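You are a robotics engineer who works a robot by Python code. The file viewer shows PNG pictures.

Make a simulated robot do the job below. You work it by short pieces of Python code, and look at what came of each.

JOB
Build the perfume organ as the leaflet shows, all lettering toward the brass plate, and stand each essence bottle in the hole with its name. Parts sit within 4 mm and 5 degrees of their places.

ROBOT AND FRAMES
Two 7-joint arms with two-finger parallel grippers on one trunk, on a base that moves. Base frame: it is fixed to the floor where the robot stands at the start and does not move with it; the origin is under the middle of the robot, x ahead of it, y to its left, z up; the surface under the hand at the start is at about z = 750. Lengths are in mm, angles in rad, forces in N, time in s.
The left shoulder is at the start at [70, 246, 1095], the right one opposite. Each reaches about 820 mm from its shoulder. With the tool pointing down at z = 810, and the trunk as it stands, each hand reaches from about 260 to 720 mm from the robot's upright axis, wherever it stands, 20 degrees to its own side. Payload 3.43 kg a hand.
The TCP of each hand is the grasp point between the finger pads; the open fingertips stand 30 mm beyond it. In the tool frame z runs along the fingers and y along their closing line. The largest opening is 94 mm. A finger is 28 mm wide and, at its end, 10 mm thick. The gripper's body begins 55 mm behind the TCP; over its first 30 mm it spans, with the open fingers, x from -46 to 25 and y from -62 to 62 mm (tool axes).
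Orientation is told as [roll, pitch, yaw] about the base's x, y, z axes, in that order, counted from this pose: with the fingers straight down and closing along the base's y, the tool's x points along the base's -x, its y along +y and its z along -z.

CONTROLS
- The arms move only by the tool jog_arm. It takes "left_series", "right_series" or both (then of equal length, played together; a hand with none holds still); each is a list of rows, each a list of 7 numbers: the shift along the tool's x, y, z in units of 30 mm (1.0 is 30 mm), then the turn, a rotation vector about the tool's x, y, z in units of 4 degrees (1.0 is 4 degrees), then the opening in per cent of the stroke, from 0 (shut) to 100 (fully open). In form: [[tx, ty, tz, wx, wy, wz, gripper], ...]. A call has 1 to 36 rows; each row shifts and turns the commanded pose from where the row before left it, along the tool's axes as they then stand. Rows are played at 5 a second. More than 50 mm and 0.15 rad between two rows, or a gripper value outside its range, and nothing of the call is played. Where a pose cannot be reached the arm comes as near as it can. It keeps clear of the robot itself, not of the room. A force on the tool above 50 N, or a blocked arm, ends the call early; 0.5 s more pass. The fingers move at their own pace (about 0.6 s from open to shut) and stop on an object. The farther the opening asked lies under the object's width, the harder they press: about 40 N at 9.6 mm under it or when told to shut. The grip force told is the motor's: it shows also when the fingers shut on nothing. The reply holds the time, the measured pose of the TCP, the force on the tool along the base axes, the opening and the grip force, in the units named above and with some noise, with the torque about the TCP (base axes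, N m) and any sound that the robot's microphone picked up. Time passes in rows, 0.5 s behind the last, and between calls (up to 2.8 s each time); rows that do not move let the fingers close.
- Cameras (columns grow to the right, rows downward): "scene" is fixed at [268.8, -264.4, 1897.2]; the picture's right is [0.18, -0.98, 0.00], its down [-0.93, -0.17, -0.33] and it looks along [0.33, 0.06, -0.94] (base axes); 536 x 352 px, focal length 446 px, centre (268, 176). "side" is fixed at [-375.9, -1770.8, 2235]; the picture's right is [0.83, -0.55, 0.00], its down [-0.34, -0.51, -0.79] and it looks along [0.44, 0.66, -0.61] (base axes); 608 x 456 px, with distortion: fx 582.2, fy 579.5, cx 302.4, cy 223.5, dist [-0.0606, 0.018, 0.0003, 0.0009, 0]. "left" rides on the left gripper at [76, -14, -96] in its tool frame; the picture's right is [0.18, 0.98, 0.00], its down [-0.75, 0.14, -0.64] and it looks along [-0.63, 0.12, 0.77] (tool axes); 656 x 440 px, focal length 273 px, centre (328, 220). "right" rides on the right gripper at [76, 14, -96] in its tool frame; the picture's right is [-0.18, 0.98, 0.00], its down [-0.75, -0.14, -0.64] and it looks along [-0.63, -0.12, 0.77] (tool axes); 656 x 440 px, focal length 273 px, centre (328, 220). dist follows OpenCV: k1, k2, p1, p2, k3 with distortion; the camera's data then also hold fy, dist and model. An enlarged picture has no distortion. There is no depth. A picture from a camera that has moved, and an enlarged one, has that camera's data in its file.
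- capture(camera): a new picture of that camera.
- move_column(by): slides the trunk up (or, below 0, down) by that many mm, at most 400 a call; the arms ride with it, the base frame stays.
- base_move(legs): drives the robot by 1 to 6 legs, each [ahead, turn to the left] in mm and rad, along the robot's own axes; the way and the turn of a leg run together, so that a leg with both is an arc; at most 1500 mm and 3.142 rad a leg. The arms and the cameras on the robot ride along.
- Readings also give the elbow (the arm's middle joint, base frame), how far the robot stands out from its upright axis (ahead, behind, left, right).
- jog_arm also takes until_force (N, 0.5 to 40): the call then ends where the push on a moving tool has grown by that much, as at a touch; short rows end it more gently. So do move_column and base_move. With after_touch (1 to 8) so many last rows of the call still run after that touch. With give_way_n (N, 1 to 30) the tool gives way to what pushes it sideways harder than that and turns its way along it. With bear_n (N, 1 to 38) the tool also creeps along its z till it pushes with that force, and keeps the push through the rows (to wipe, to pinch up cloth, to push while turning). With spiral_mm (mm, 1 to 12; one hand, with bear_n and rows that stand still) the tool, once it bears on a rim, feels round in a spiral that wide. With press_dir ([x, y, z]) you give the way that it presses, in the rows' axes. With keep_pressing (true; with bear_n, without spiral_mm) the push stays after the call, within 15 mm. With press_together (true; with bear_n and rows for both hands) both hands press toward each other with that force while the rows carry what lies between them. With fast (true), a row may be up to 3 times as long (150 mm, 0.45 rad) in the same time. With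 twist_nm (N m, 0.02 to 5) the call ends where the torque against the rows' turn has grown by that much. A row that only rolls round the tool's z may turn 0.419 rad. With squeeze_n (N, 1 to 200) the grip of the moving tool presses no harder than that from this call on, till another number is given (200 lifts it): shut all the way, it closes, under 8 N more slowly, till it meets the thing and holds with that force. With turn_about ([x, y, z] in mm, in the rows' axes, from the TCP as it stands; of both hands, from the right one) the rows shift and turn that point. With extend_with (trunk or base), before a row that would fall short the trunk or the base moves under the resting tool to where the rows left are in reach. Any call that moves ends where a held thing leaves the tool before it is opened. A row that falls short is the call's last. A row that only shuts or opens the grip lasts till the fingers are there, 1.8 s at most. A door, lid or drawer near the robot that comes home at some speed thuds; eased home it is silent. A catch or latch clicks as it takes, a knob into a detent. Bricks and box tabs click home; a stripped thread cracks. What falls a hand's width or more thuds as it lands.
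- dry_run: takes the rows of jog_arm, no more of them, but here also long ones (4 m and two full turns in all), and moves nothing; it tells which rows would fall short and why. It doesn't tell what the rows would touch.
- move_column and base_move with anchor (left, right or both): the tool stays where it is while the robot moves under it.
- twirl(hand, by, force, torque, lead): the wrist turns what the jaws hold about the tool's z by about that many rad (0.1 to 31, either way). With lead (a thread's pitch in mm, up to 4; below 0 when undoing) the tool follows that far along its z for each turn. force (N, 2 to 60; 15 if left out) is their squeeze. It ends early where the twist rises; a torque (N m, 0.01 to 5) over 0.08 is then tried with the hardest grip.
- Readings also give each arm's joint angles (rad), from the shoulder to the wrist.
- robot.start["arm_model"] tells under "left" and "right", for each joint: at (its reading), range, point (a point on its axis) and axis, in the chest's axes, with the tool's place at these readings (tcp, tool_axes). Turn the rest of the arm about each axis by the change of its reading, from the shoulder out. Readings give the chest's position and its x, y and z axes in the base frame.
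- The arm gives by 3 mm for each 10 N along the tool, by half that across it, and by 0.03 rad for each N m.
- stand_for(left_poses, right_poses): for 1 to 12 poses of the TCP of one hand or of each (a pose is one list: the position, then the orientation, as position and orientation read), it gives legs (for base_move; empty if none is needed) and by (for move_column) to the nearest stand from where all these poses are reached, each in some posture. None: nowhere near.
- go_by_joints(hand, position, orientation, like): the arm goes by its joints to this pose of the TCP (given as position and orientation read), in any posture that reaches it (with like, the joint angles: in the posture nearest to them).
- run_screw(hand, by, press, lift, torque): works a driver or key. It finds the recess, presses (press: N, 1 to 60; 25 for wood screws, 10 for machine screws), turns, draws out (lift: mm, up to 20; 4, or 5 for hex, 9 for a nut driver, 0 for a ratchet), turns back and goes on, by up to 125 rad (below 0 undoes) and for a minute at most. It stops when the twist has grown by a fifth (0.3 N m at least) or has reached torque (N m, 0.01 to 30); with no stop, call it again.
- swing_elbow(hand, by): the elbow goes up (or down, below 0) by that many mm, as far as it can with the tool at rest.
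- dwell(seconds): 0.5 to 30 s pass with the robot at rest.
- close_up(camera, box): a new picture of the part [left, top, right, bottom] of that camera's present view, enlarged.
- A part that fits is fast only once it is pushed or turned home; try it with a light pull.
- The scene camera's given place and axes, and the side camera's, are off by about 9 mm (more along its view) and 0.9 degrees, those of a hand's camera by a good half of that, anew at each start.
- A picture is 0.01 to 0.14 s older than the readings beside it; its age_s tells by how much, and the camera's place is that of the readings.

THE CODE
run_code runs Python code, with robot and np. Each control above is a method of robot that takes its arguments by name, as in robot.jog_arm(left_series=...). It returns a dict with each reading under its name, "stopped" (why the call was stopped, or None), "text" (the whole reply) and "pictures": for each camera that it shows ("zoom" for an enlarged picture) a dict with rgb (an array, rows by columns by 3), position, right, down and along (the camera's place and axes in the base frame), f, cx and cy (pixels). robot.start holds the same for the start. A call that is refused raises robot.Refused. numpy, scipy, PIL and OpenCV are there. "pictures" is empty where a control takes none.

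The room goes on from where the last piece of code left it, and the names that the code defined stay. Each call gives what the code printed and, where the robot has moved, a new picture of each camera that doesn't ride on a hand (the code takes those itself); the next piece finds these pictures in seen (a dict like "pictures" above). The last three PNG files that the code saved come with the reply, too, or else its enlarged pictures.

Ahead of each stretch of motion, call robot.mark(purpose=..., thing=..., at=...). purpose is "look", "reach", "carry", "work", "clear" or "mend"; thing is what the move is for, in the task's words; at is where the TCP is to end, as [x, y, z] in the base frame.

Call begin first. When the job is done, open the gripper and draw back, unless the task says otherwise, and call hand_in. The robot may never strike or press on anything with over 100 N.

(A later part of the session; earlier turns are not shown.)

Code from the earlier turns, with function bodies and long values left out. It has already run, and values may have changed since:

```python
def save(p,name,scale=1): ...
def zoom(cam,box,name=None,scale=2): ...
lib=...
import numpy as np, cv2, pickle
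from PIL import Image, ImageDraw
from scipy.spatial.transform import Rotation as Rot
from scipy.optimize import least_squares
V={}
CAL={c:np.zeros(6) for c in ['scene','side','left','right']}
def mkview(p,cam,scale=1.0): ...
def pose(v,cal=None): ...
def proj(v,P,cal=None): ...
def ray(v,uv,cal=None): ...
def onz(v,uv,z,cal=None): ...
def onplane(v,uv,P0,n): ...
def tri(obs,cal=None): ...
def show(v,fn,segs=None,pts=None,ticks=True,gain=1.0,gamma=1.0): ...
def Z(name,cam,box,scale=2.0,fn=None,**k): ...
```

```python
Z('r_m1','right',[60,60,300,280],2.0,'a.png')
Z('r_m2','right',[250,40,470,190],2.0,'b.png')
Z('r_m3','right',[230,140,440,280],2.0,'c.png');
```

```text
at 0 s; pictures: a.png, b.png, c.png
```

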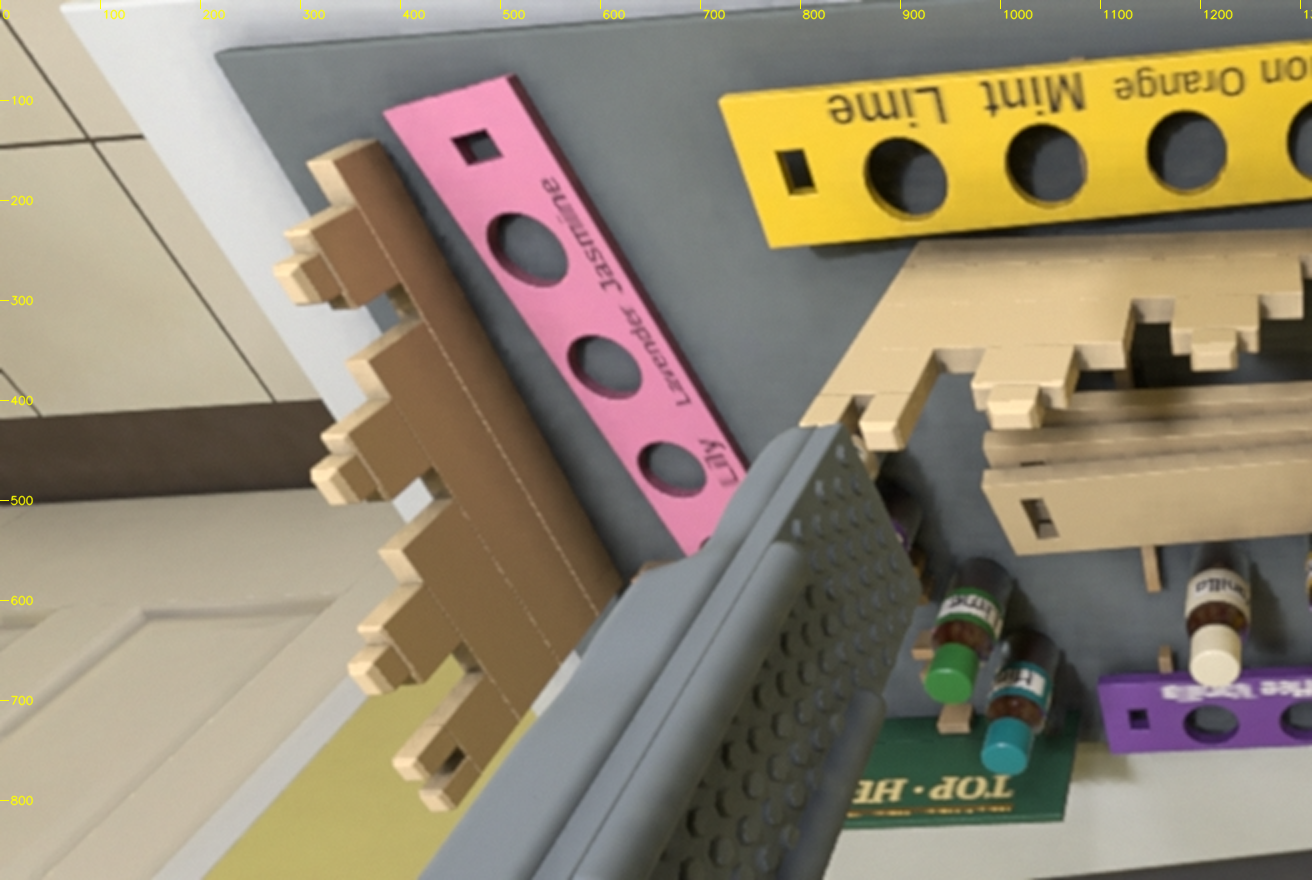

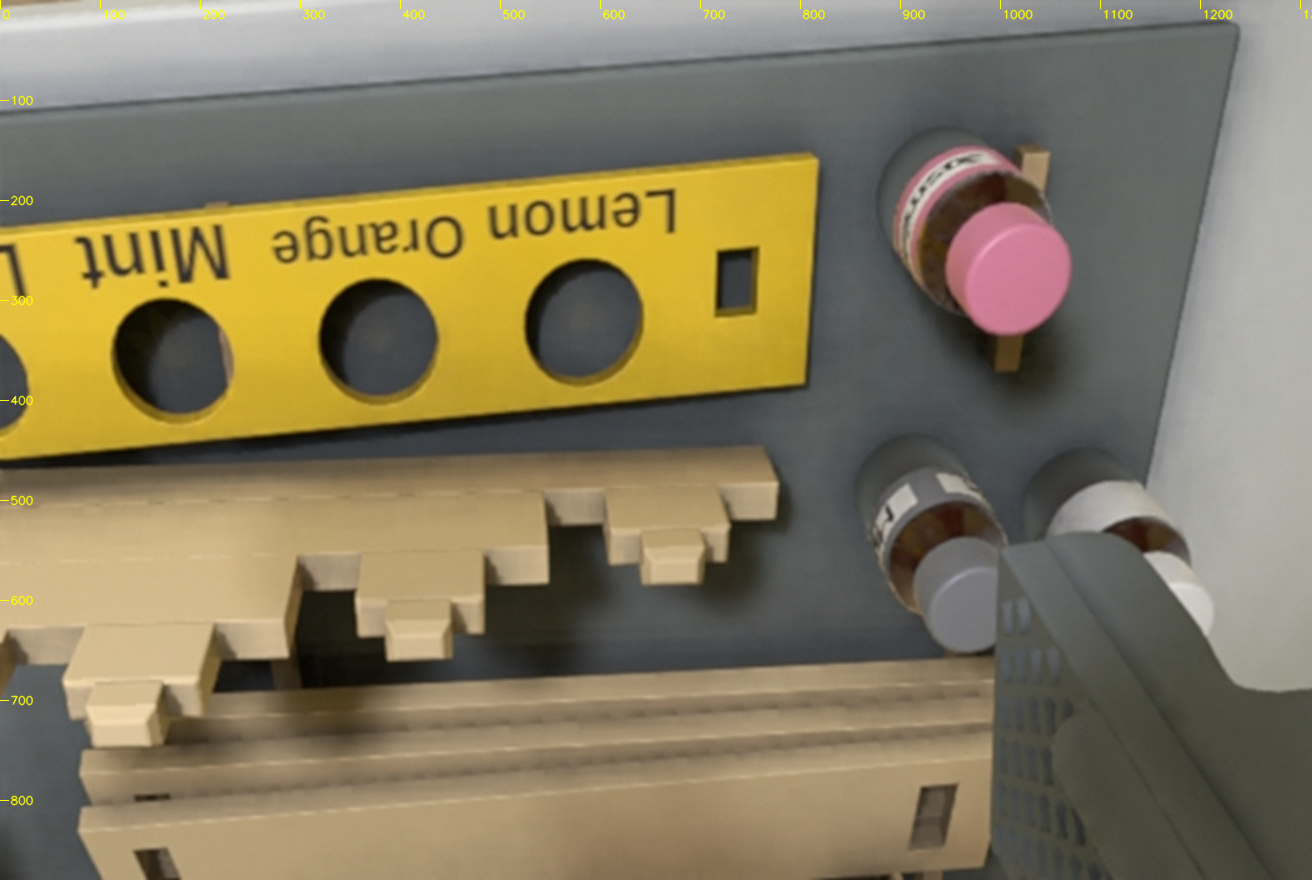

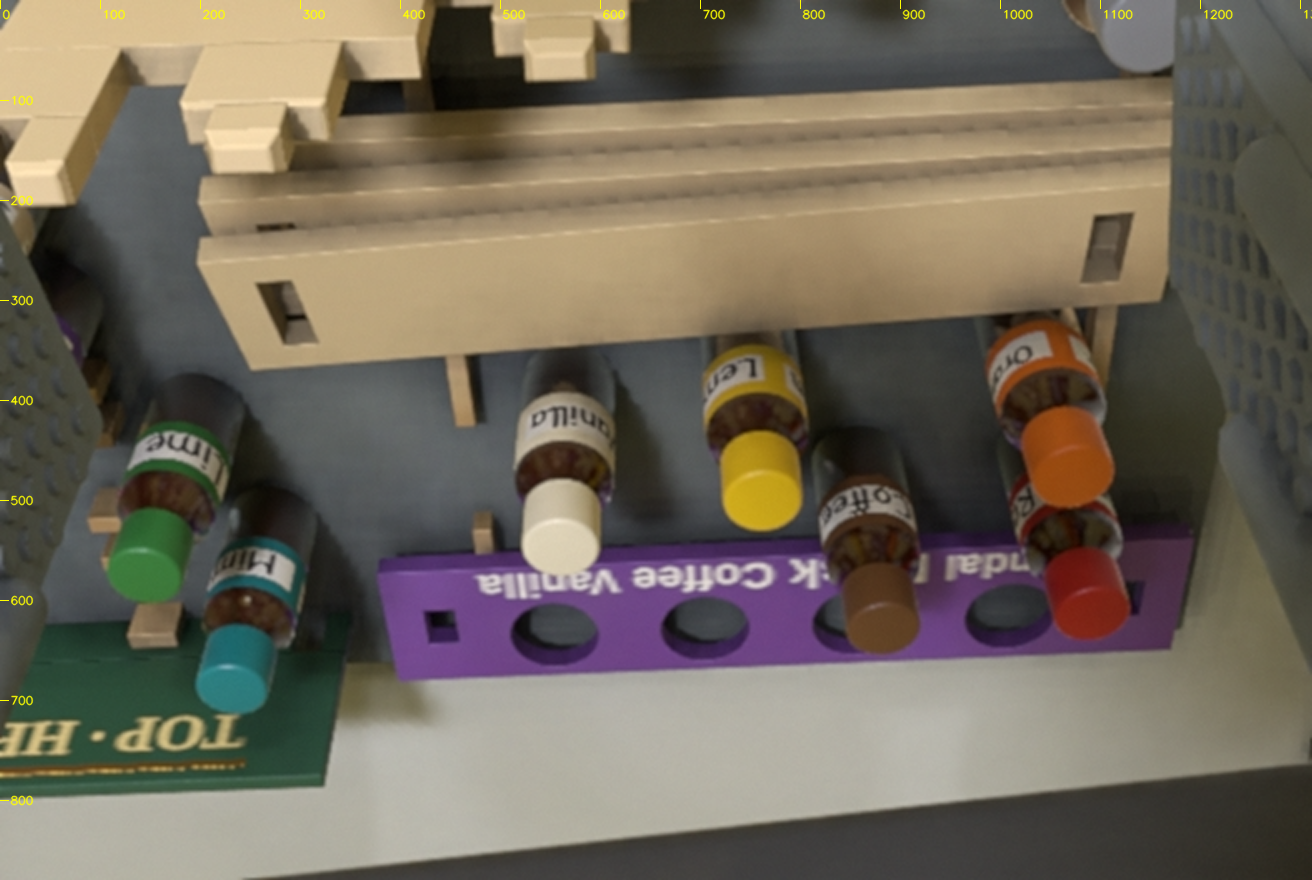

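```python
OBS={
'B_FL':[('sc_base',(166,490)),('sd_base',(79,287)),('l_base',(1122,381))],
'B_BR':[('sc_base',(1080,265)),('l_base',(200,619))],
'SRf_i':[('sc_base',(741,716)),('sd_base',(321,706)),('l_base',(481,72))],
'SRf_o':[('sc_base',(762,724)),('sd_base',(329,723)),('l_base',(453,58))],
'SRb_i':[('sc_base',(994,261)),('l_base',(283,623))],
'SRb_o':[('sc_base',(1014,269)),('l_base',(261,615))],
'SLf_o':[('sc_base',(234,488)),('sd_base',(135,317)),('l_base',(1047,385))],
'SLf_i':[('sc_base',(253,496)),('sd_base',(141,332)),('l_base',(1028,375))],
'br_li':[('sc_base',(401,565)),('sd_base',(194,443)),('l_base',(877,289))],
'br_ri':[('sc_base',(583,647)),('sd_base',(260,582)),('l_base',(673,177))],
'br_lo':[('sc_base',(389,587)),('sd_base',(162,449)),('l_base',(894,259))],
'br_ro':[('sc_base',(571,670)),('sd_base',(228,589)),('l_base',(689,142))],
'Jasmine':[('sc_m4',(342,519)),('sd_m1',(213,358)),('r_m2',(1010,277))],
'Lily':[('sc_m4',(261,205)),('sc_m1',(216,756)),('sd_m1',(381,200))],
'Musk':[('sc_m4',(413,273)),('sd_m1',(427,288))],
'Orange':[('sc_m1',(505,419)),('sd_m1',(804,176)),('r_m3',(1070,470))],
'Rose':[('sc_m1',(517,250)),('sd_m1',(934,112)),('r_m3',(1090,604))],
'Coffee':[('sc_m1',(715,297)),('sd_m1',(1034,212)),('r_m3',(884,622))],
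'Lemon':[('sc_m1',(787,486)),('sd_m1',(944,319)),('r_m3',(763,494))],
'Vanilla':[('sc_m1',(992,497)),('sd_m1',(1077,412)),('r_m3',(561,541))],
'Lime':[('sc_m2',(349,417)),('sd_m1',(1294,639)),('sd_m2',(599,72)),('r_m3',(145,568))],
'Mint':[('sc_m2',(331,252)),('r_m3',(232,683))],
'Lavender':[('sc_m2',(439,594)),('sd_m1',(1222,756)),('sd_m2',(536,175))],
'Sandal':[('sc_m2',(418,738)),('sd_m1',(1097,808)),('sd_m2',(426,220))],
'Y_FL':[('sc_m4',(430,635)),('sd_m1',(232,612)),('r_m2',(818,160))],
'Y_BL':[('sc_m4',(478,465)),('sd_m1',(385,562)),('r_m2',(806,385))],
'Y_BR':[('sc_m3',(390,374)),('sd_m2',(167,436)),('r_m1',(770,248))],
'Y_FR':[('sc_m3',(353,551)),('sd_m2',(27,485)),('r_m1',(719,100))],
'P_BR':[('sc_m3',(813,705)),('sd_m2',(227,808)),('r_m1',(383,113))],
'P_FR':[('sc_m3',(624,680)),('sd_m2',(125,714)),('r_m1',(508,76))],
'P_FL':[('sc_m2',(556,479)),('sd_m2',(783,354))],
'U_BL':[('sc_m1',(424,60)),('sd_m1',(1073,120)),('r_m3',(1172,648))],
'U_BR':[('sc_m1',(1264,290)),('r_m3',(398,680))],
'U_FR':[('sc_m1',(1227,439)),('r_m3',(379,573))],
'U_FL':[('sc_m1',(379,205)),('r_m3',(1194,540))],
'S_BL':[('sc_m1',(369,503)),('sd_m1',(707,280)),('r_m3',(1161,301))],
'S_FL':[('sc_m1',(331,636)),('sd_m1',(571,287))],
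'S_BR':[('sc_m1',(1249,720)),('sd_m1',(1165,783)),('r_m3',(251,369))],
'S_FR':[('sd_m1',(1026,796)),('r_m3',(197,262))],
'G_FL':[('sc_m2',(297,100)),('r_m3',(325,774))],
'G_BL':[('sc_m2',(300,85)),('r_m3',(323,785))],
'G_FR':[('sc_m2',(1187,341)),('sd_m2',(1229,412))],
'G_BR':[('sc_m2',(1190,326)),('sd_m2',(1246,405))],
'mat_FL':[('sc_m4',(90,604)),('sd_m1',(46,474)),('r_m2',(1239,25))],
}
KN=[]  # known 3D points: (view, uv, P, sigma_px)
lib2=r'''
CAMS=['scene','side','left','right']
PRI={'scene':(0.9*np.pi/180/1.2,7.),'side':(0.9*np.pi/180/1.2,7.),'left':(0.5*np.pi/180/1.2,4.),'right':(0.5*np.pi/180/1.2,4.)}
def bundle(extra=None,verbose=True,sig=1.5):
    names=[n for n in OBS if len(OBS[n])>1]
    X0=np.array([tri(OBS[n])[0] for n in names])
    x0=np.concatenate([np.concatenate([CAL[c]*[100,100,100,1,1,1] for c in CAMS]),X0.ravel()])
    byview={}
    for i,n in enumerate(names):
        for v,uv in OBS[n]: byview.setdefault(v,[]).append((i,uv))
    byview={v:(np.array([a for a,b in l]),np.array([b for a,b in l],float)) for v,l in byview.items()}
    def unpack(x):
        return {c:x[6*i:6*i+6]/[100,100,100,1,1,1] for i,c in enumerate(CAMS)}, x[24:].reshape(-1,3)
    def res(x):
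        cal,X=unpack(x);r=[]
        for v,(ii,uv) in byview.items():
            s=np.hypot(sig,V[v]['f']*0.0005) if V[v]['cam'] in('left','right') else sig
            r.append(((proj(v,X[ii],cal)-uv)/s).ravel())
        for v,uv,P,s in KN: r.append((proj(v,P,cal)-uv)/s)
        for c in CAMS: r.append(cal[c][:3]/PRI[c][0]); r.append(cal[c][3:]/PRI[c][1])
        if extra: r.append(np.array(extra(dict(zip(names,X)),cal)))
        return np.concatenate(r)
    s=least_squares(res,x0,loss='soft_l1',f_scale=1.5)
    cal,X=unpack(s.x); CAL.update(cal)
    P=dict(zip(names,X))
    cov=np.linalg.inv(s.jac.T@s.jac); sd=np.sqrt(np.diag(cov))
    for i,c in enumerate(CAMS): print(c,np.degrees(cal[c][:3]).round(2),cal[c][3:].round(1),'sd',np.degrees(sd[6*i:6*i+3]/100).round(2),sd[6*i+3:6*i+6].round(1))
    for i,n in enumerate(names):
        e=[float(np.linalg.norm(proj(v,P[n])-uv).round(1)) for v,uv in OBS[n]]
        if verbose or max(e)>4: print(n,P[n].round(1),sd[24+3*i:27+3*i].round(1),e)
    if KN: print('known',[float(np.linalg.norm(proj(v,Q)-uv).round(1)) for v,uv,Q,s_ in KN])
    return P
def toolR(o):
    return Rot.from_euler('xyz',o).as_matrix()@np.diag([-1.,1,-1])
def boxsegs(lo,hi,R=np.eye(3),t=np.zeros(3)):
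    c=[np.array([x,y,z]) for x in(lo[0],hi[0]) for y in(lo[1],hi[1]) for z in(lo[2],hi[2])]
    return [(R@c[i]+t,R@c[j]+t) for i in range(8) for j in range(i+1,8) if bin(i^j).count('1')==1]
def fingersegs(pos,o,w):
    R=toolR(o);t=np.array(pos)
    return boxsegs([-14,w/2,10],[14,w/2+10,30],R,t)+boxsegs([-14,-w/2-10,10],[14,-w/2,30],R,t)
'''
exec(lib2); open('lib2.py','w').write(lib2)
def extra(P,cal):
    r=[]
    for g in (['B_FL','B_BR','SRf_i','SRf_o','SRb_i','SRb_o','SLf_o','SLf_i'],['Jasmine','Lily','Musk','Orange','Rose','Coffee','Lemon','Vanilla','Lime','Mint','Lavender','Sandal'],['P_BR','P_FR','P_FL'],['G_FL','G_BL','G_FR','G_BR']):
        z=np.array([P[n][2] for n in g]); r+=list((z-z.mean())/0.3)
    return r
P=bundle(extra)
s=robot.start
fs=fingersegs(s['left_position'],s['left_orientation'],93.9)+fingersegs(s['right_position'],s['right_orientation'],93.9)
show('sc_base','a.png',fs,gain=1.3);show('sd_base','b.png',fs);show('l_base','c.png',fs)
```

```text
scene [ 0.04 -0.87 -0.02] [  5.4  -5.  -10.7] sd [0.2  0.15 0.19] [3.5 4.3 3.5]
side [0.27 0.22 0.22] [-2.1  5.7  3.3] sd [0.1  0.15 0.16] [5.8 4.6 7.1]
left [ 0.17 -0.37  0.06] [ 1.4 -4.3 -0.4] sd [0.38 0.26 0.22] [3.2 3.9 3. ]
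right [-0.13 -0.09 -0.37] [1.  3.2 1.1] sd [0.18 0.19 0.17] [2.8 3.3 2.7]
B_FL [585.3 348.9 775.8] [4.1 4.3 3.7] [0.8, 0.8, 0.7]
B_BR [741.3  21.5 775.9] [3.9 3.5 3.7] [0.2, 0.2]
SRf_i [537.5 104.6 775.9] [3.7 3.5 3.7] [0.5, 0.5, 0.1]
SRf_o [535.6  95.8 775.9] [3.7 3.5 3.7] [0.9, 1.0, 0.5]
SRb_i [737.   55.8 775.9] [4.  3.6 3.7] [0.5, 0.6]
SRb_o [734.9  46.8 775.9] [3.9 3.6 3.7] [0.4, 0.4]
SLf_o [591.3 323.1 775.9] [4.1 4.2 3.7] [0.4, 0.6, 0.2]
SLf_i [589.2 314.6 775.8] [4.1 4.2 3.7] [0.3, 0.6, 0.3]
br_li [572.6 249.3 776.1] [3.9 4.  3.8] [0.7, 0.7, 0.1]
br_ri [553.2 170.7 776.6] [3.8 3.7 3.7] [0.7, 0.3, 0.8]
br_lo [562.8 251.  776.6] [3.9 4.  3.8] [0.0, 0.2, 0.2]
br_ro [543.4 172.8 776.6] [3.8 3.7 3.7] [0.3, 0.1, 0.2]
Jasmine [ 491.5 -236.1  838.5] [3.2 2.9 3.5] [1.9, 0.4, 2.2]
Lily [ 572.7 -198.9  838.5] [3.3 3.  3.5] [0.4, 0.4, 0.2]
Musk [ 561.2 -242.7  838.5] [3.3 3.  3.5] [0.3, 0.4]
Orange [ 683.4 -260.6  838.5] [3.5 3.1 3.5] [0.1, 2.0, 1.4]
Rose [ 734.5 -255.7  838.5] [3.6 3.2 3.5] [0.4, 1.6, 4.3]
Coffee [ 730.3 -312.9  838.5] [3.6 3.1 3.5] [0.1, 1.1, 1.5]
Lemon [ 677.6 -340.6  838.5] [3.4 3.1 3.5] [0.2, 2.3, 1.9]
Vanilla [ 684.5 -396.8  838.5] [3.5 3.1 3.5] [0.4, 1.2, 1.9]
Lime [ 674.6 -511.7  838.4] [3.5 3.1 3.5] [0.2, 1.9, 0.5, 3.3]
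Mint [ 721.8 -502.5  838.4] [3.6 3.2 3.5] [0.9, 1.7]
Lavender [ 628.5 -539.8  838.5] [3.4 3.1 3.5] [0.3, 1.3, 1.0]
Sandal [ 587.7 -537.6  838.5] [3.4 3.  3.5] [0.4, 0.9, 0.6]
Y_FL [ 478.7 -263.1  767.2] [3.3 2.9 3.7] [1.5, 0.4, 2.0]
Y_BL [ 528.8 -268.2  766.7] [3.4 3.  3.7] [1.4, 1.4, 3.3]
Y_BR [ 499.  -527.1  786.2] [3.4 3.  3.6] [0.7, 0.9, 2.3]
Y_FR [ 450.  -521.5  786.9] [3.3 3.  3.6] [0.7, 2.3, 1.2]
P_BR [ 434.8 -650.8  767.3] [3.4 3.1 3.7] [0.5, 2.1, 1.9]
P_FR [ 432.3 -600.9  766.8] [3.4 3.  3.7] [0.8, 2.0, 1.2]
P_FL [ 693.1 -588.5  767. ] [3.7 3.2 3.7] [0.3, 0.5]
U_BL [ 817.8 -217.   778.1] [3.8 3.3 3.8] [0.4, 1.1, 1.5]
U_BR [ 786.7 -475.6  779.3] [3.9 3.3 4.2] [0.8, 1.4]
U_FR [ 737.7 -469.4  779.1] [3.8 3.2 4.2] [0.2, 0.3]
U_FL [ 766.  -212.2  782.7] [3.8 3.3 4.1] [0.6, 0.8]
S_BL [ 672.5 -225.1  782.3] [3.5 3.1 3.7] [1.5, 1.2, 4.0]
S_FL [ 624.9 -222.   797.8] [3.4 3.1 3.7] [0.1, 0.1]
S_BR [ 653.6 -485.   777.1] [3.5 3.1 3.7] [0.7, 1.7, 2.4]
S_FR [ 606.5 -482.1  793.3] [3.4 3.  3.7] [1.7, 2.6]
G_FL [ 767.9 -489.5  834.9] [3.7 3.2 3.7] [1.4, 2.6]
G_BL [ 772.6 -490.4  834.9] [3.7 3.2 3.7] [0.8, 1.7]
G_FR [ 738.5 -737.1  834.8] [3.8 3.5 3.7] [2.2, 2.5]
G_BR [ 743.8 -738.   834.8] [3.8 3.5 3.6] [0.1, 0.1]
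mat_FL [ 471.  -167.   757.9] [3.4 3.  3.7] [1.7, 0.6, 1.6]
at 0 s; pictures: a.png, b.png, c.png
```

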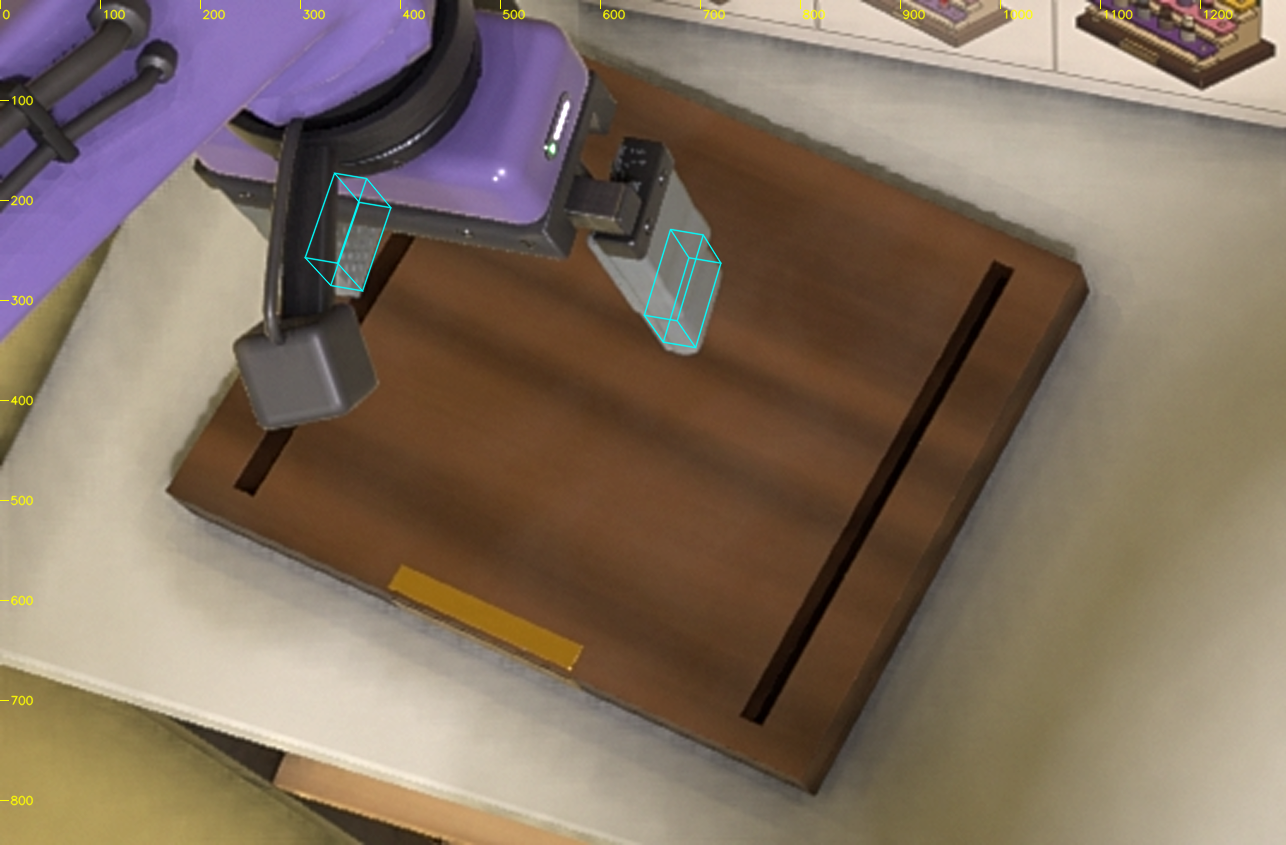

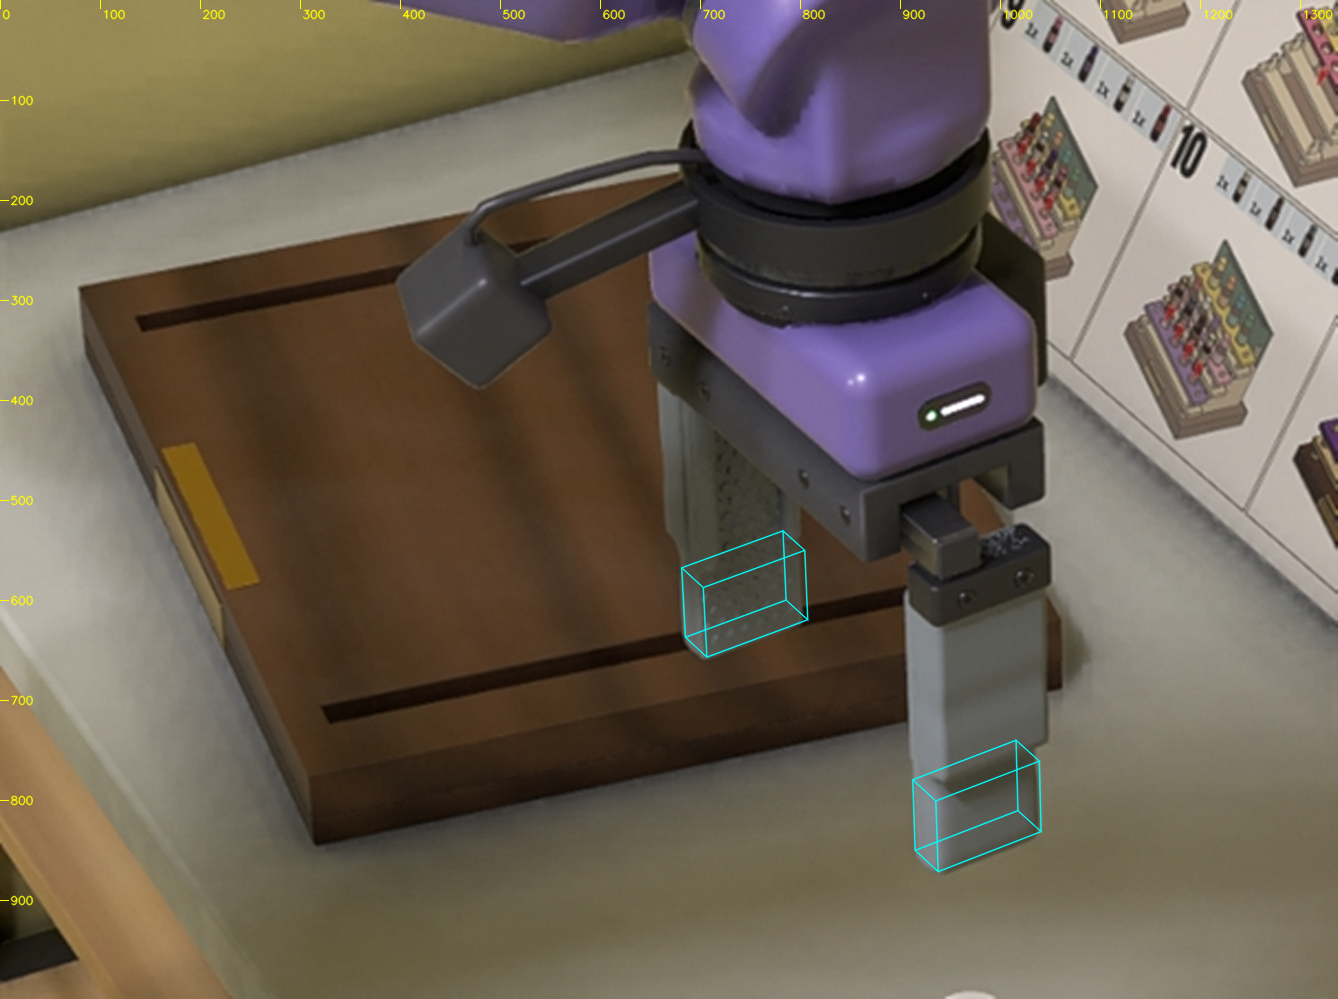

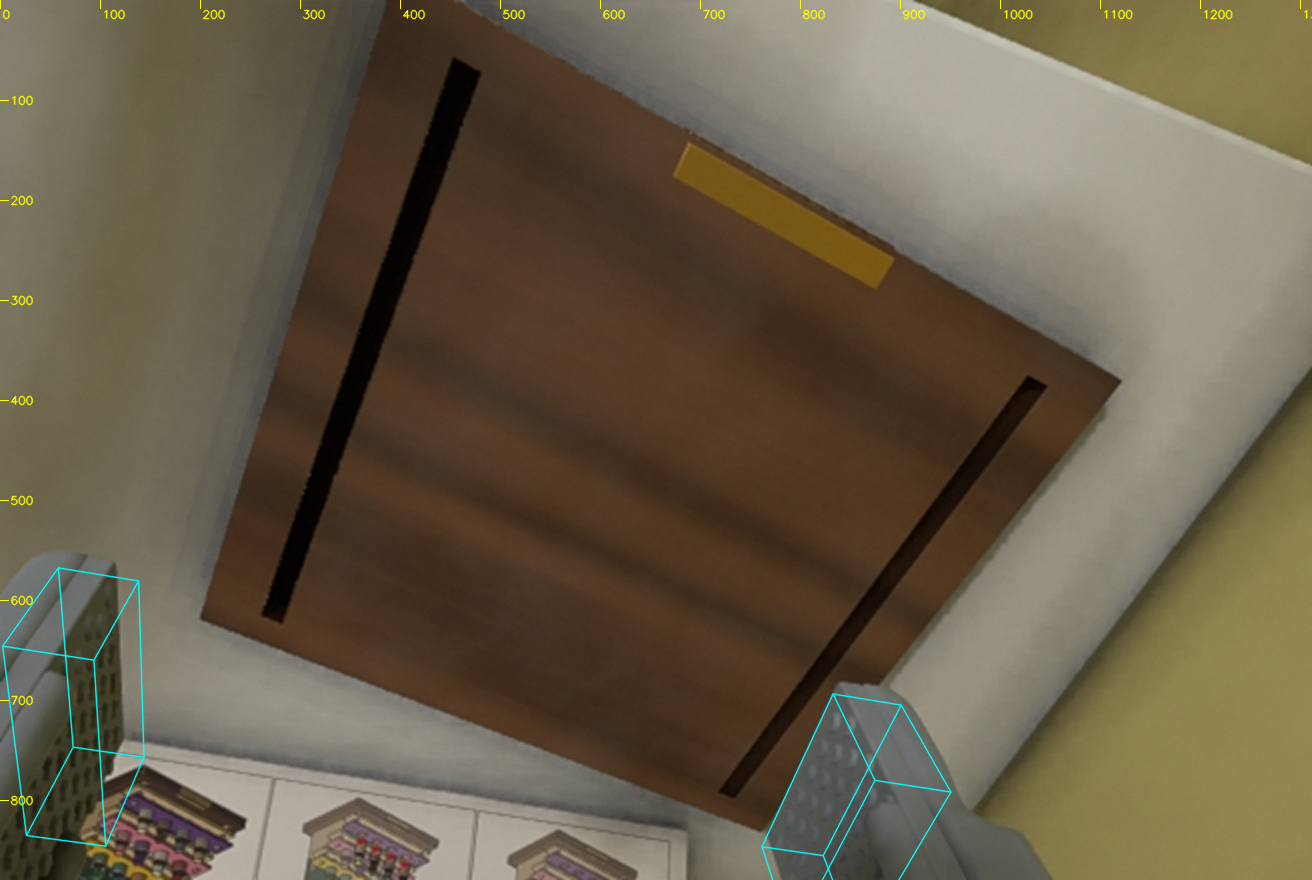

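```python
Z('l_f','left',[190,125,470,265],2.0,'a.png',segs=fs,gain=1.3)
Z('r_f','right',[190,110,470,250],2.0,'b.png',segs=fs,gain=1.3)
Z('sd_lf','side',[210,95,280,147],2.0,'c.png',segs=fs)
print(robot.capture(camera='right'))
```

```text
{'stopped': None, 'text': 'taken', 'taken': '', 'pictures': {'right': {'position': array([ 383.6, -326.3, 1184. ]), 'right': array([ 1.848e-01,  9.827e-01, -2.000e-04]), 'down': array([ 0.7542, -0.1417,  0.6412]), 'along': array([ 0.6301, -0.1187, -0.7674]), 'f': 272.6, 'cx': 328.0, 'cy': 220.0, 'age_s': 0.054, 'rgb': array([[[129, 122, 105],
        [143, 135, 117],
        [158, 149, 130],
        ...,
        [ 49,  44,  37],
        [ 48,  43,  35],
        [ 48,  43,  36]],

       [[198, 189, 170],
        [199, 189, 170],
        [202, 193, 172],
        ...,
        [ 51,  44,  32],
        [ 52,  44,  31],
        [ 59,  49,  36]],

       [[214, 204, 183],
        [214, 204, 182],
        [214, 204, 182],
        ...,
        [ 75,  62,  42],
        [ 88,  73,  51],
        [107,  90,  65]],

       ...,

       [[221, 205, 129],
        [221, 206, 130],
        [222, 206, 130],
        ...,
        [168, 156,  91],
        [168, 156,  91],
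        [168, 156,  91]],

       [[222, 207, 131],
        [221, 206, 131],
        [222, 206, 131],
        ...,
        [169, 157,  92],
        [169, 156,  92],
        [169, 156,  91]],

       [[221, 206, 130],
        [223, 207, 132],
        [221, 205, 131],
        ...,
        [169, 156,  91],
        [168, 156,  91],
        [169, 156,  91]]], shape=(440, 656, 3), dtype=uint8)}}}
at 0 s; pictures: a.png, b.png, c.png
```

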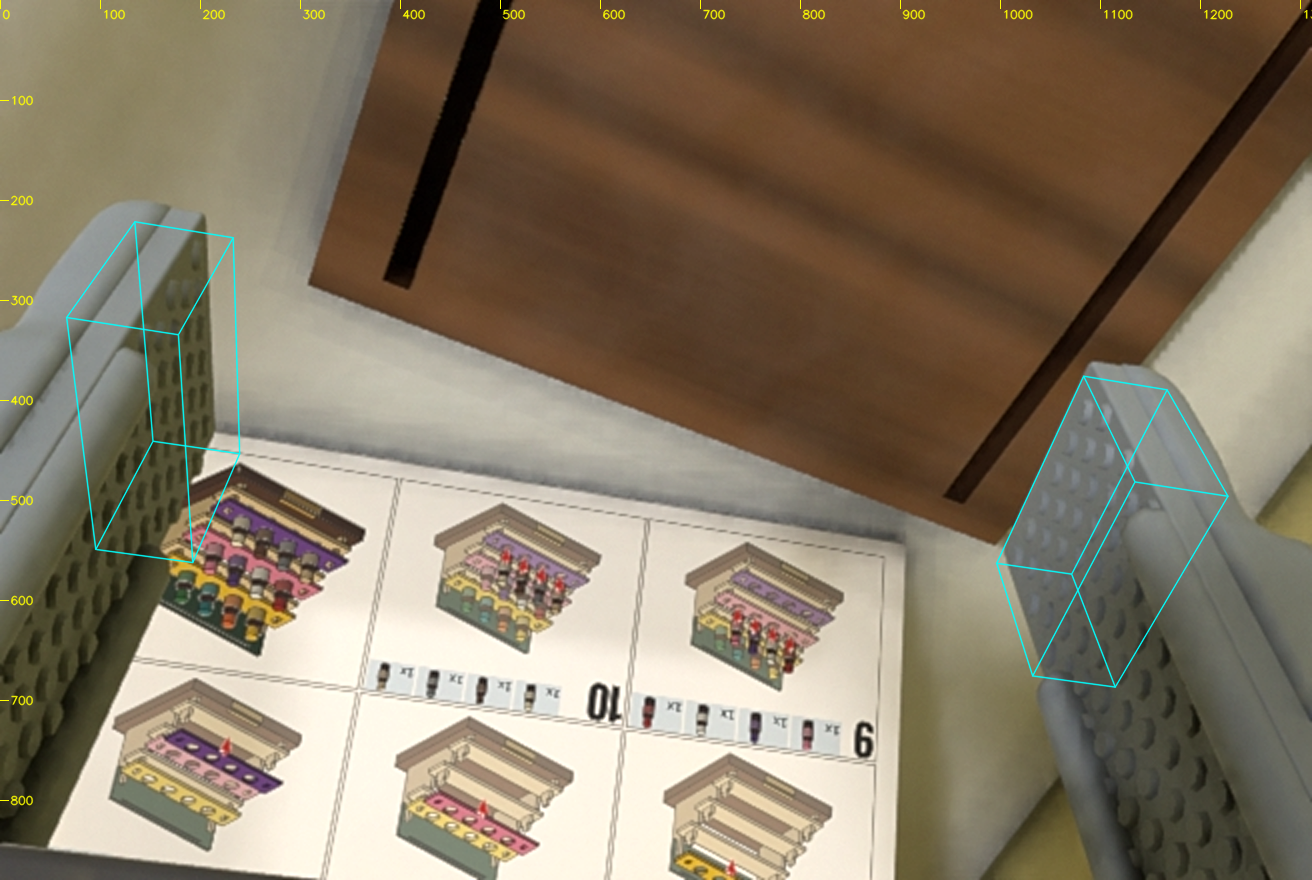

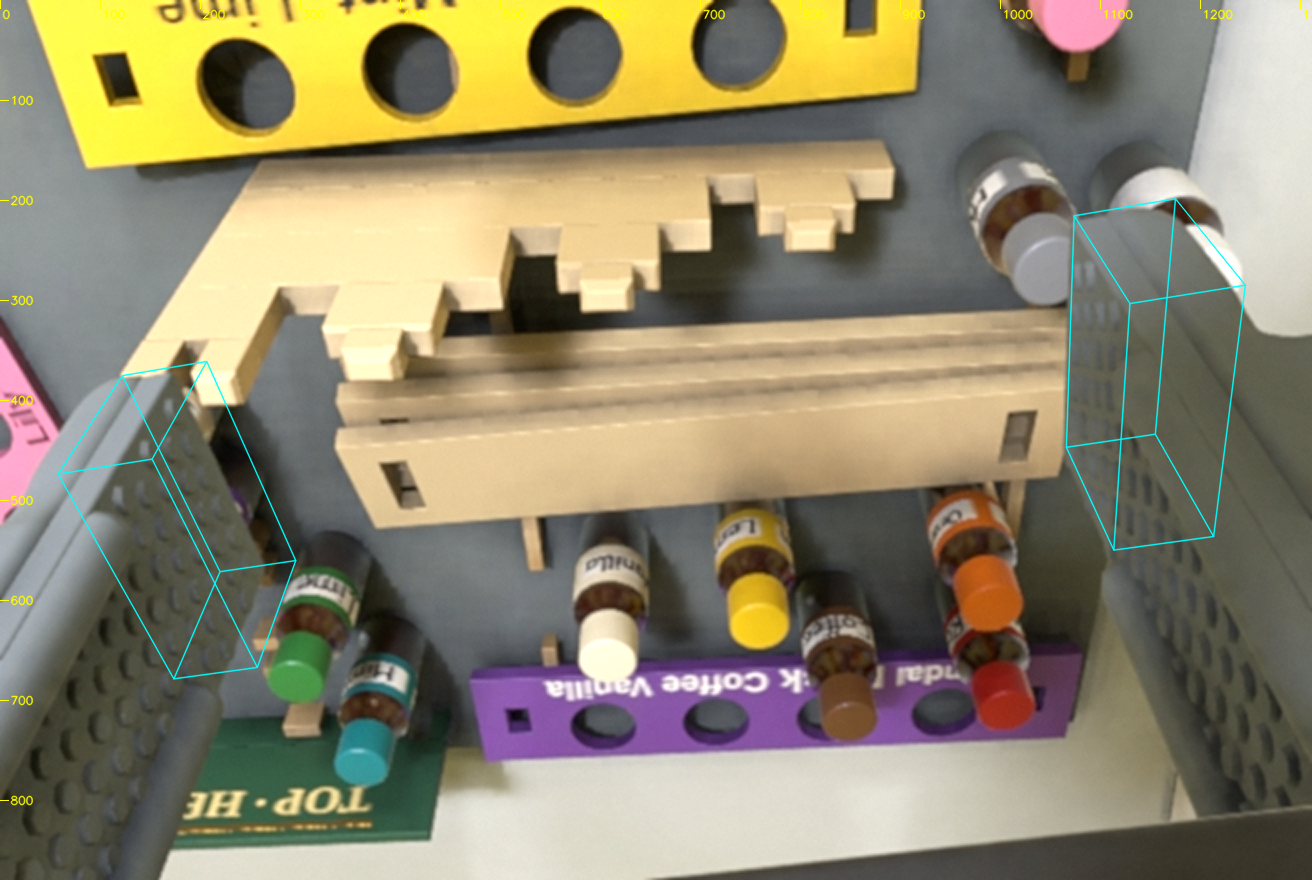

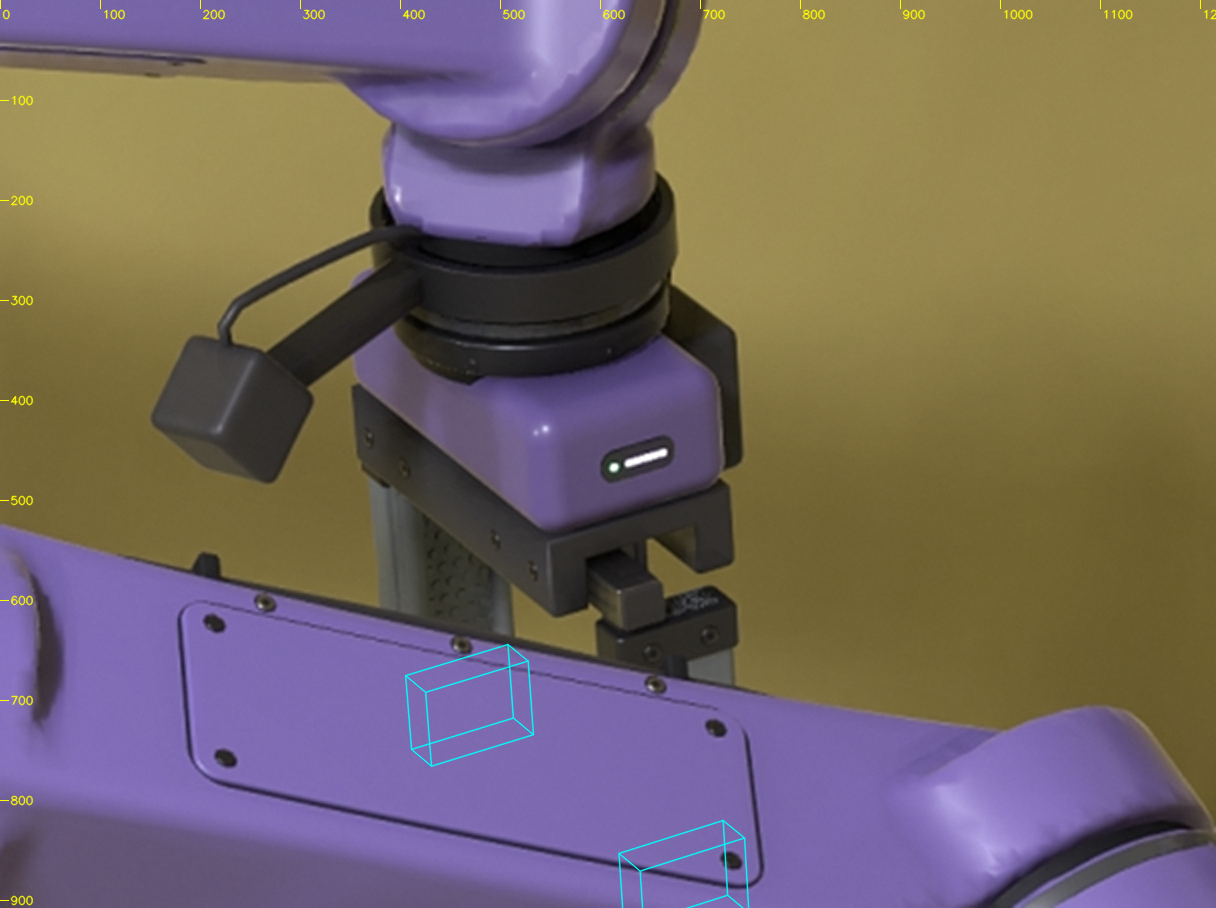

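```python
def tp(hand,s,q): return np.array(s[hand+'_position'])+toolR(s[hand+'_orientation'])@np.array(q,float)
s0=robot.start
hg=48.7;a=13.7;zt=30
KN=[('l_f',(205,213),tp('left',s0,[a,-hg,zt]),6),('l_f',(215,437),tp('left',s0,[-a,-hg,zt]),6),('l_f',(1089,361),tp('left',s0,[a,hg,zt]),6),('l_f',(998,547),tp('left',s0,[-a,hg,zt]),6),
('r_f',(170,374),tp('right',s0,[a,-hg,zt]),6),('r_f',(264,578),tp('right',s0,[-a,-hg,zt]),6),('r_f',(1073,216),tp('right',s0,[a,hg,zt]),6),('r_f',(1066,449),tp('right',s0,[-a,hg,zt]),6),
('sd_base',(704,659),tp('right',s0,[a,hg,zt]),3),('sd_base',(803,623),tp('right',s0,[-a,hg,zt]),3),
('sd_base',(940,875),tp('right',s0,[a,-hg-9.5,zt]),3),('sd_base',(1040,836),tp('right',s0,[-a,-hg-9.5,zt]),3),
('sc_base',(697,355),tp('left',s0,[a,-hg-9.5,zt]),3),('sc_base',(722,268),tp('left',s0,[-a,-hg-9.5,zt]),3),('sc_base',(360,297),tp('left',s0,[a,hg,zt]),3)]
P=bundle(extra)
```

```text
scene [ 0.07 -0.91  0.13] [ 5.5 -5.6 -9.9] sd [0.17 0.13 0.09] [2.5 3.  1.6]
side [0.29 0.29 0.35] [-4.4  6.1  5.3] sd [0.08 0.09 0.11] [3.4 2.8 4.5]
left [ 0.17 -0.53  0.14] [ 2.8 -2.3  0.3] sd [0.2  0.18 0.13] [0.7 0.7 0.9]
right [-0.27 -0.24 -0.26] [3.4 2.1 1.8] sd [0.13 0.13 0.1 ] [0.5 0.6 0.7]
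B_FL [587.8 350.2 776.1] [1.2 1.5 1.1] [0.9, 0.8, 0.8]
B_BR [743.   22.2 776.1] [1.3 1.  1.1] [0.3, 0.4]
SRf_i [539.4 105.9 776.1] [0.9 0.9 1.1] [0.5, 0.4, 0.2]
SRf_o [537.4  97.1 776.1] [0.9 0.9 1.1] [1.0, 1.0, 0.4]
SRb_i [738.8  56.6 776.1] [1.3 1.  1.1] [0.4, 0.4]
SRb_o [736.7  47.6 776.1] [1.3 1.  1.1] [0.4, 0.5]
SLf_o [593.7 324.4 776.1] [1.2 1.4 1.1] [0.3, 0.5, 0.3]
SLf_i [591.6 315.9 776.1] [1.2 1.4 1.1] [0.4, 0.7, 0.2]
br_li [574.8 250.6 776.3] [1.1 1.3 1.4] [0.6, 0.7, 0.2]
br_ri [555.3 172.1 776.7] [1.  1.  1.2] [0.6, 0.2, 0.7]
br_lo [565.1 252.3 776.8] [1.1 1.3 1.4] [0.1, 0.1, 0.1]
br_ro [545.4 174.1 776.8] [1.  1.  1.2] [0.3, 0.2, 0.3]
Jasmine [ 492.6 -234.7  838.1] [0.6 0.7 0.8] [1.5, 1.0, 2.4]
Lily [ 573.9 -197.7  838.1] [0.6 0.7 0.8] [0.3, 0.5, 0.4]
Musk [ 562.3 -241.4  838.1] [0.7 0.7 0.8] [0.3, 0.3]
Orange [ 684.3 -259.6  838.2] [0.8 0.7 0.9] [0.2, 2.2, 1.7]
Rose [ 735.5 -254.9  838.1] [0.9 0.8 0.9] [0.6, 1.6, 4.6]
Coffee [ 731.1 -312.1  838.1] [0.9 0.8 0.9] [0.3, 1.1, 1.7]
Lemon [ 678.4 -339.6  838.1] [0.8 0.8 0.9] [0.5, 2.4, 2.3]
Vanilla [ 685.1 -395.8  838.1] [0.8 0.8 0.9] [0.6, 1.2, 2.3]
Lime [ 674.9 -510.7  838. ] [0.9 1.  0.9] [0.3, 1.8, 0.7, 3.4]
Mint [ 722.1 -501.6  838. ] [1.  1.  0.9] [0.8, 1.6]
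Lavender [ 628.8 -538.7  838.1] [0.9 1.  0.9] [0.1, 1.1, 1.1]
Sandal [ 588.  -536.5  838.1] [0.8 1.  0.8] [0.6, 0.9, 0.7]
Y_FL [ 479.8 -261.6  767.1] [0.8 0.7 1.1] [1.5, 0.5, 2.0]
Y_BL [ 529.8 -266.9  766.5] [0.8 0.8 1.1] [1.3, 1.5, 3.1]
Y_BR [ 499.4 -525.5  785.7] [0.9 1.  1. ] [0.6, 0.7, 1.8]
Y_FR [ 450.4 -519.8  786.4] [0.9 1.  1. ] [0.5, 2.5, 1.7]
P_BR [ 434.9 -649.   766.7] [1.1 1.2 1. ] [0.4, 2.2, 1.6]
P_FR [ 432.5 -599.1  766.2] [1.  1.1 1. ] [0.6, 1.9, 1.5]
P_FL [ 693.3 -587.4  766.4] [1.2 1.2 1. ] [0.4, 0.5]
U_BL [ 818.9 -216.4  777.8] [1.2 0.9 1.4] [0.4, 1.4, 1.6]
U_BR [ 786.7 -474.7  779.7] [1.6 1.2 2.3] [0.9, 1.6]
U_FR [ 737.9 -468.4  779.2] [1.5 1.1 2.3] [0.1, 0.2]
U_FL [ 767.2 -211.4  782.2] [1.5 0.9 2.1] [0.8, 1.0]
S_BL [ 673.5 -224.1  782.1] [0.9 0.8 1.2] [1.3, 1.2, 3.7]
S_FL [ 626.  -221.   797.6] [0.8 0.8 1.1] [0.2, 0.2]
S_BR [ 654.  -483.9  776.6] [1.  1.  1.1] [0.7, 1.8, 2.6]
S_FR [ 607.  -480.8  792.8] [1.  1.  1.1] [1.6, 2.5]
G_FL [ 768.5 -488.8  834.2] [1.1 1.1 1.2] [1.5, 2.7]
G_BL [ 773.2 -489.7  834.2] [1.1 1.  1.2] [1.1, 2.5]
G_FR [ 738.3 -736.2  834.1] [1.3 1.4 1.2] [2.1, 2.5]
G_BR [ 743.5 -737.   834.1] [1.2 1.4 1.2] [0.3, 0.4]
mat_FL [ 472.3 -165.7  757.9] [0.8 0.8 1.1] [1.3, 0.3, 0.9]
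known [5.0, 4.7, 0.9, 6.2, 2.4, 11.3, 3.4, 2.1, 2.7, 3.6, 2.5, 2.8, 4.1, 4.1, 2.4]
at 0 s; pictures: none, as the robot has not moved
```

```python
Z('sd_s1','side',[302,250,352,287],2.2,'a.png',gain=1.15)
Z('sd_s2','side',[275,218,325,255],2.2,'b.png',gain=1.15)
Z('l_m','left',[0,0,140,190],2.0,'c.png',gain=1.3);
```

```text
at 0 s; pictures: a.png, b.png, c.png
```

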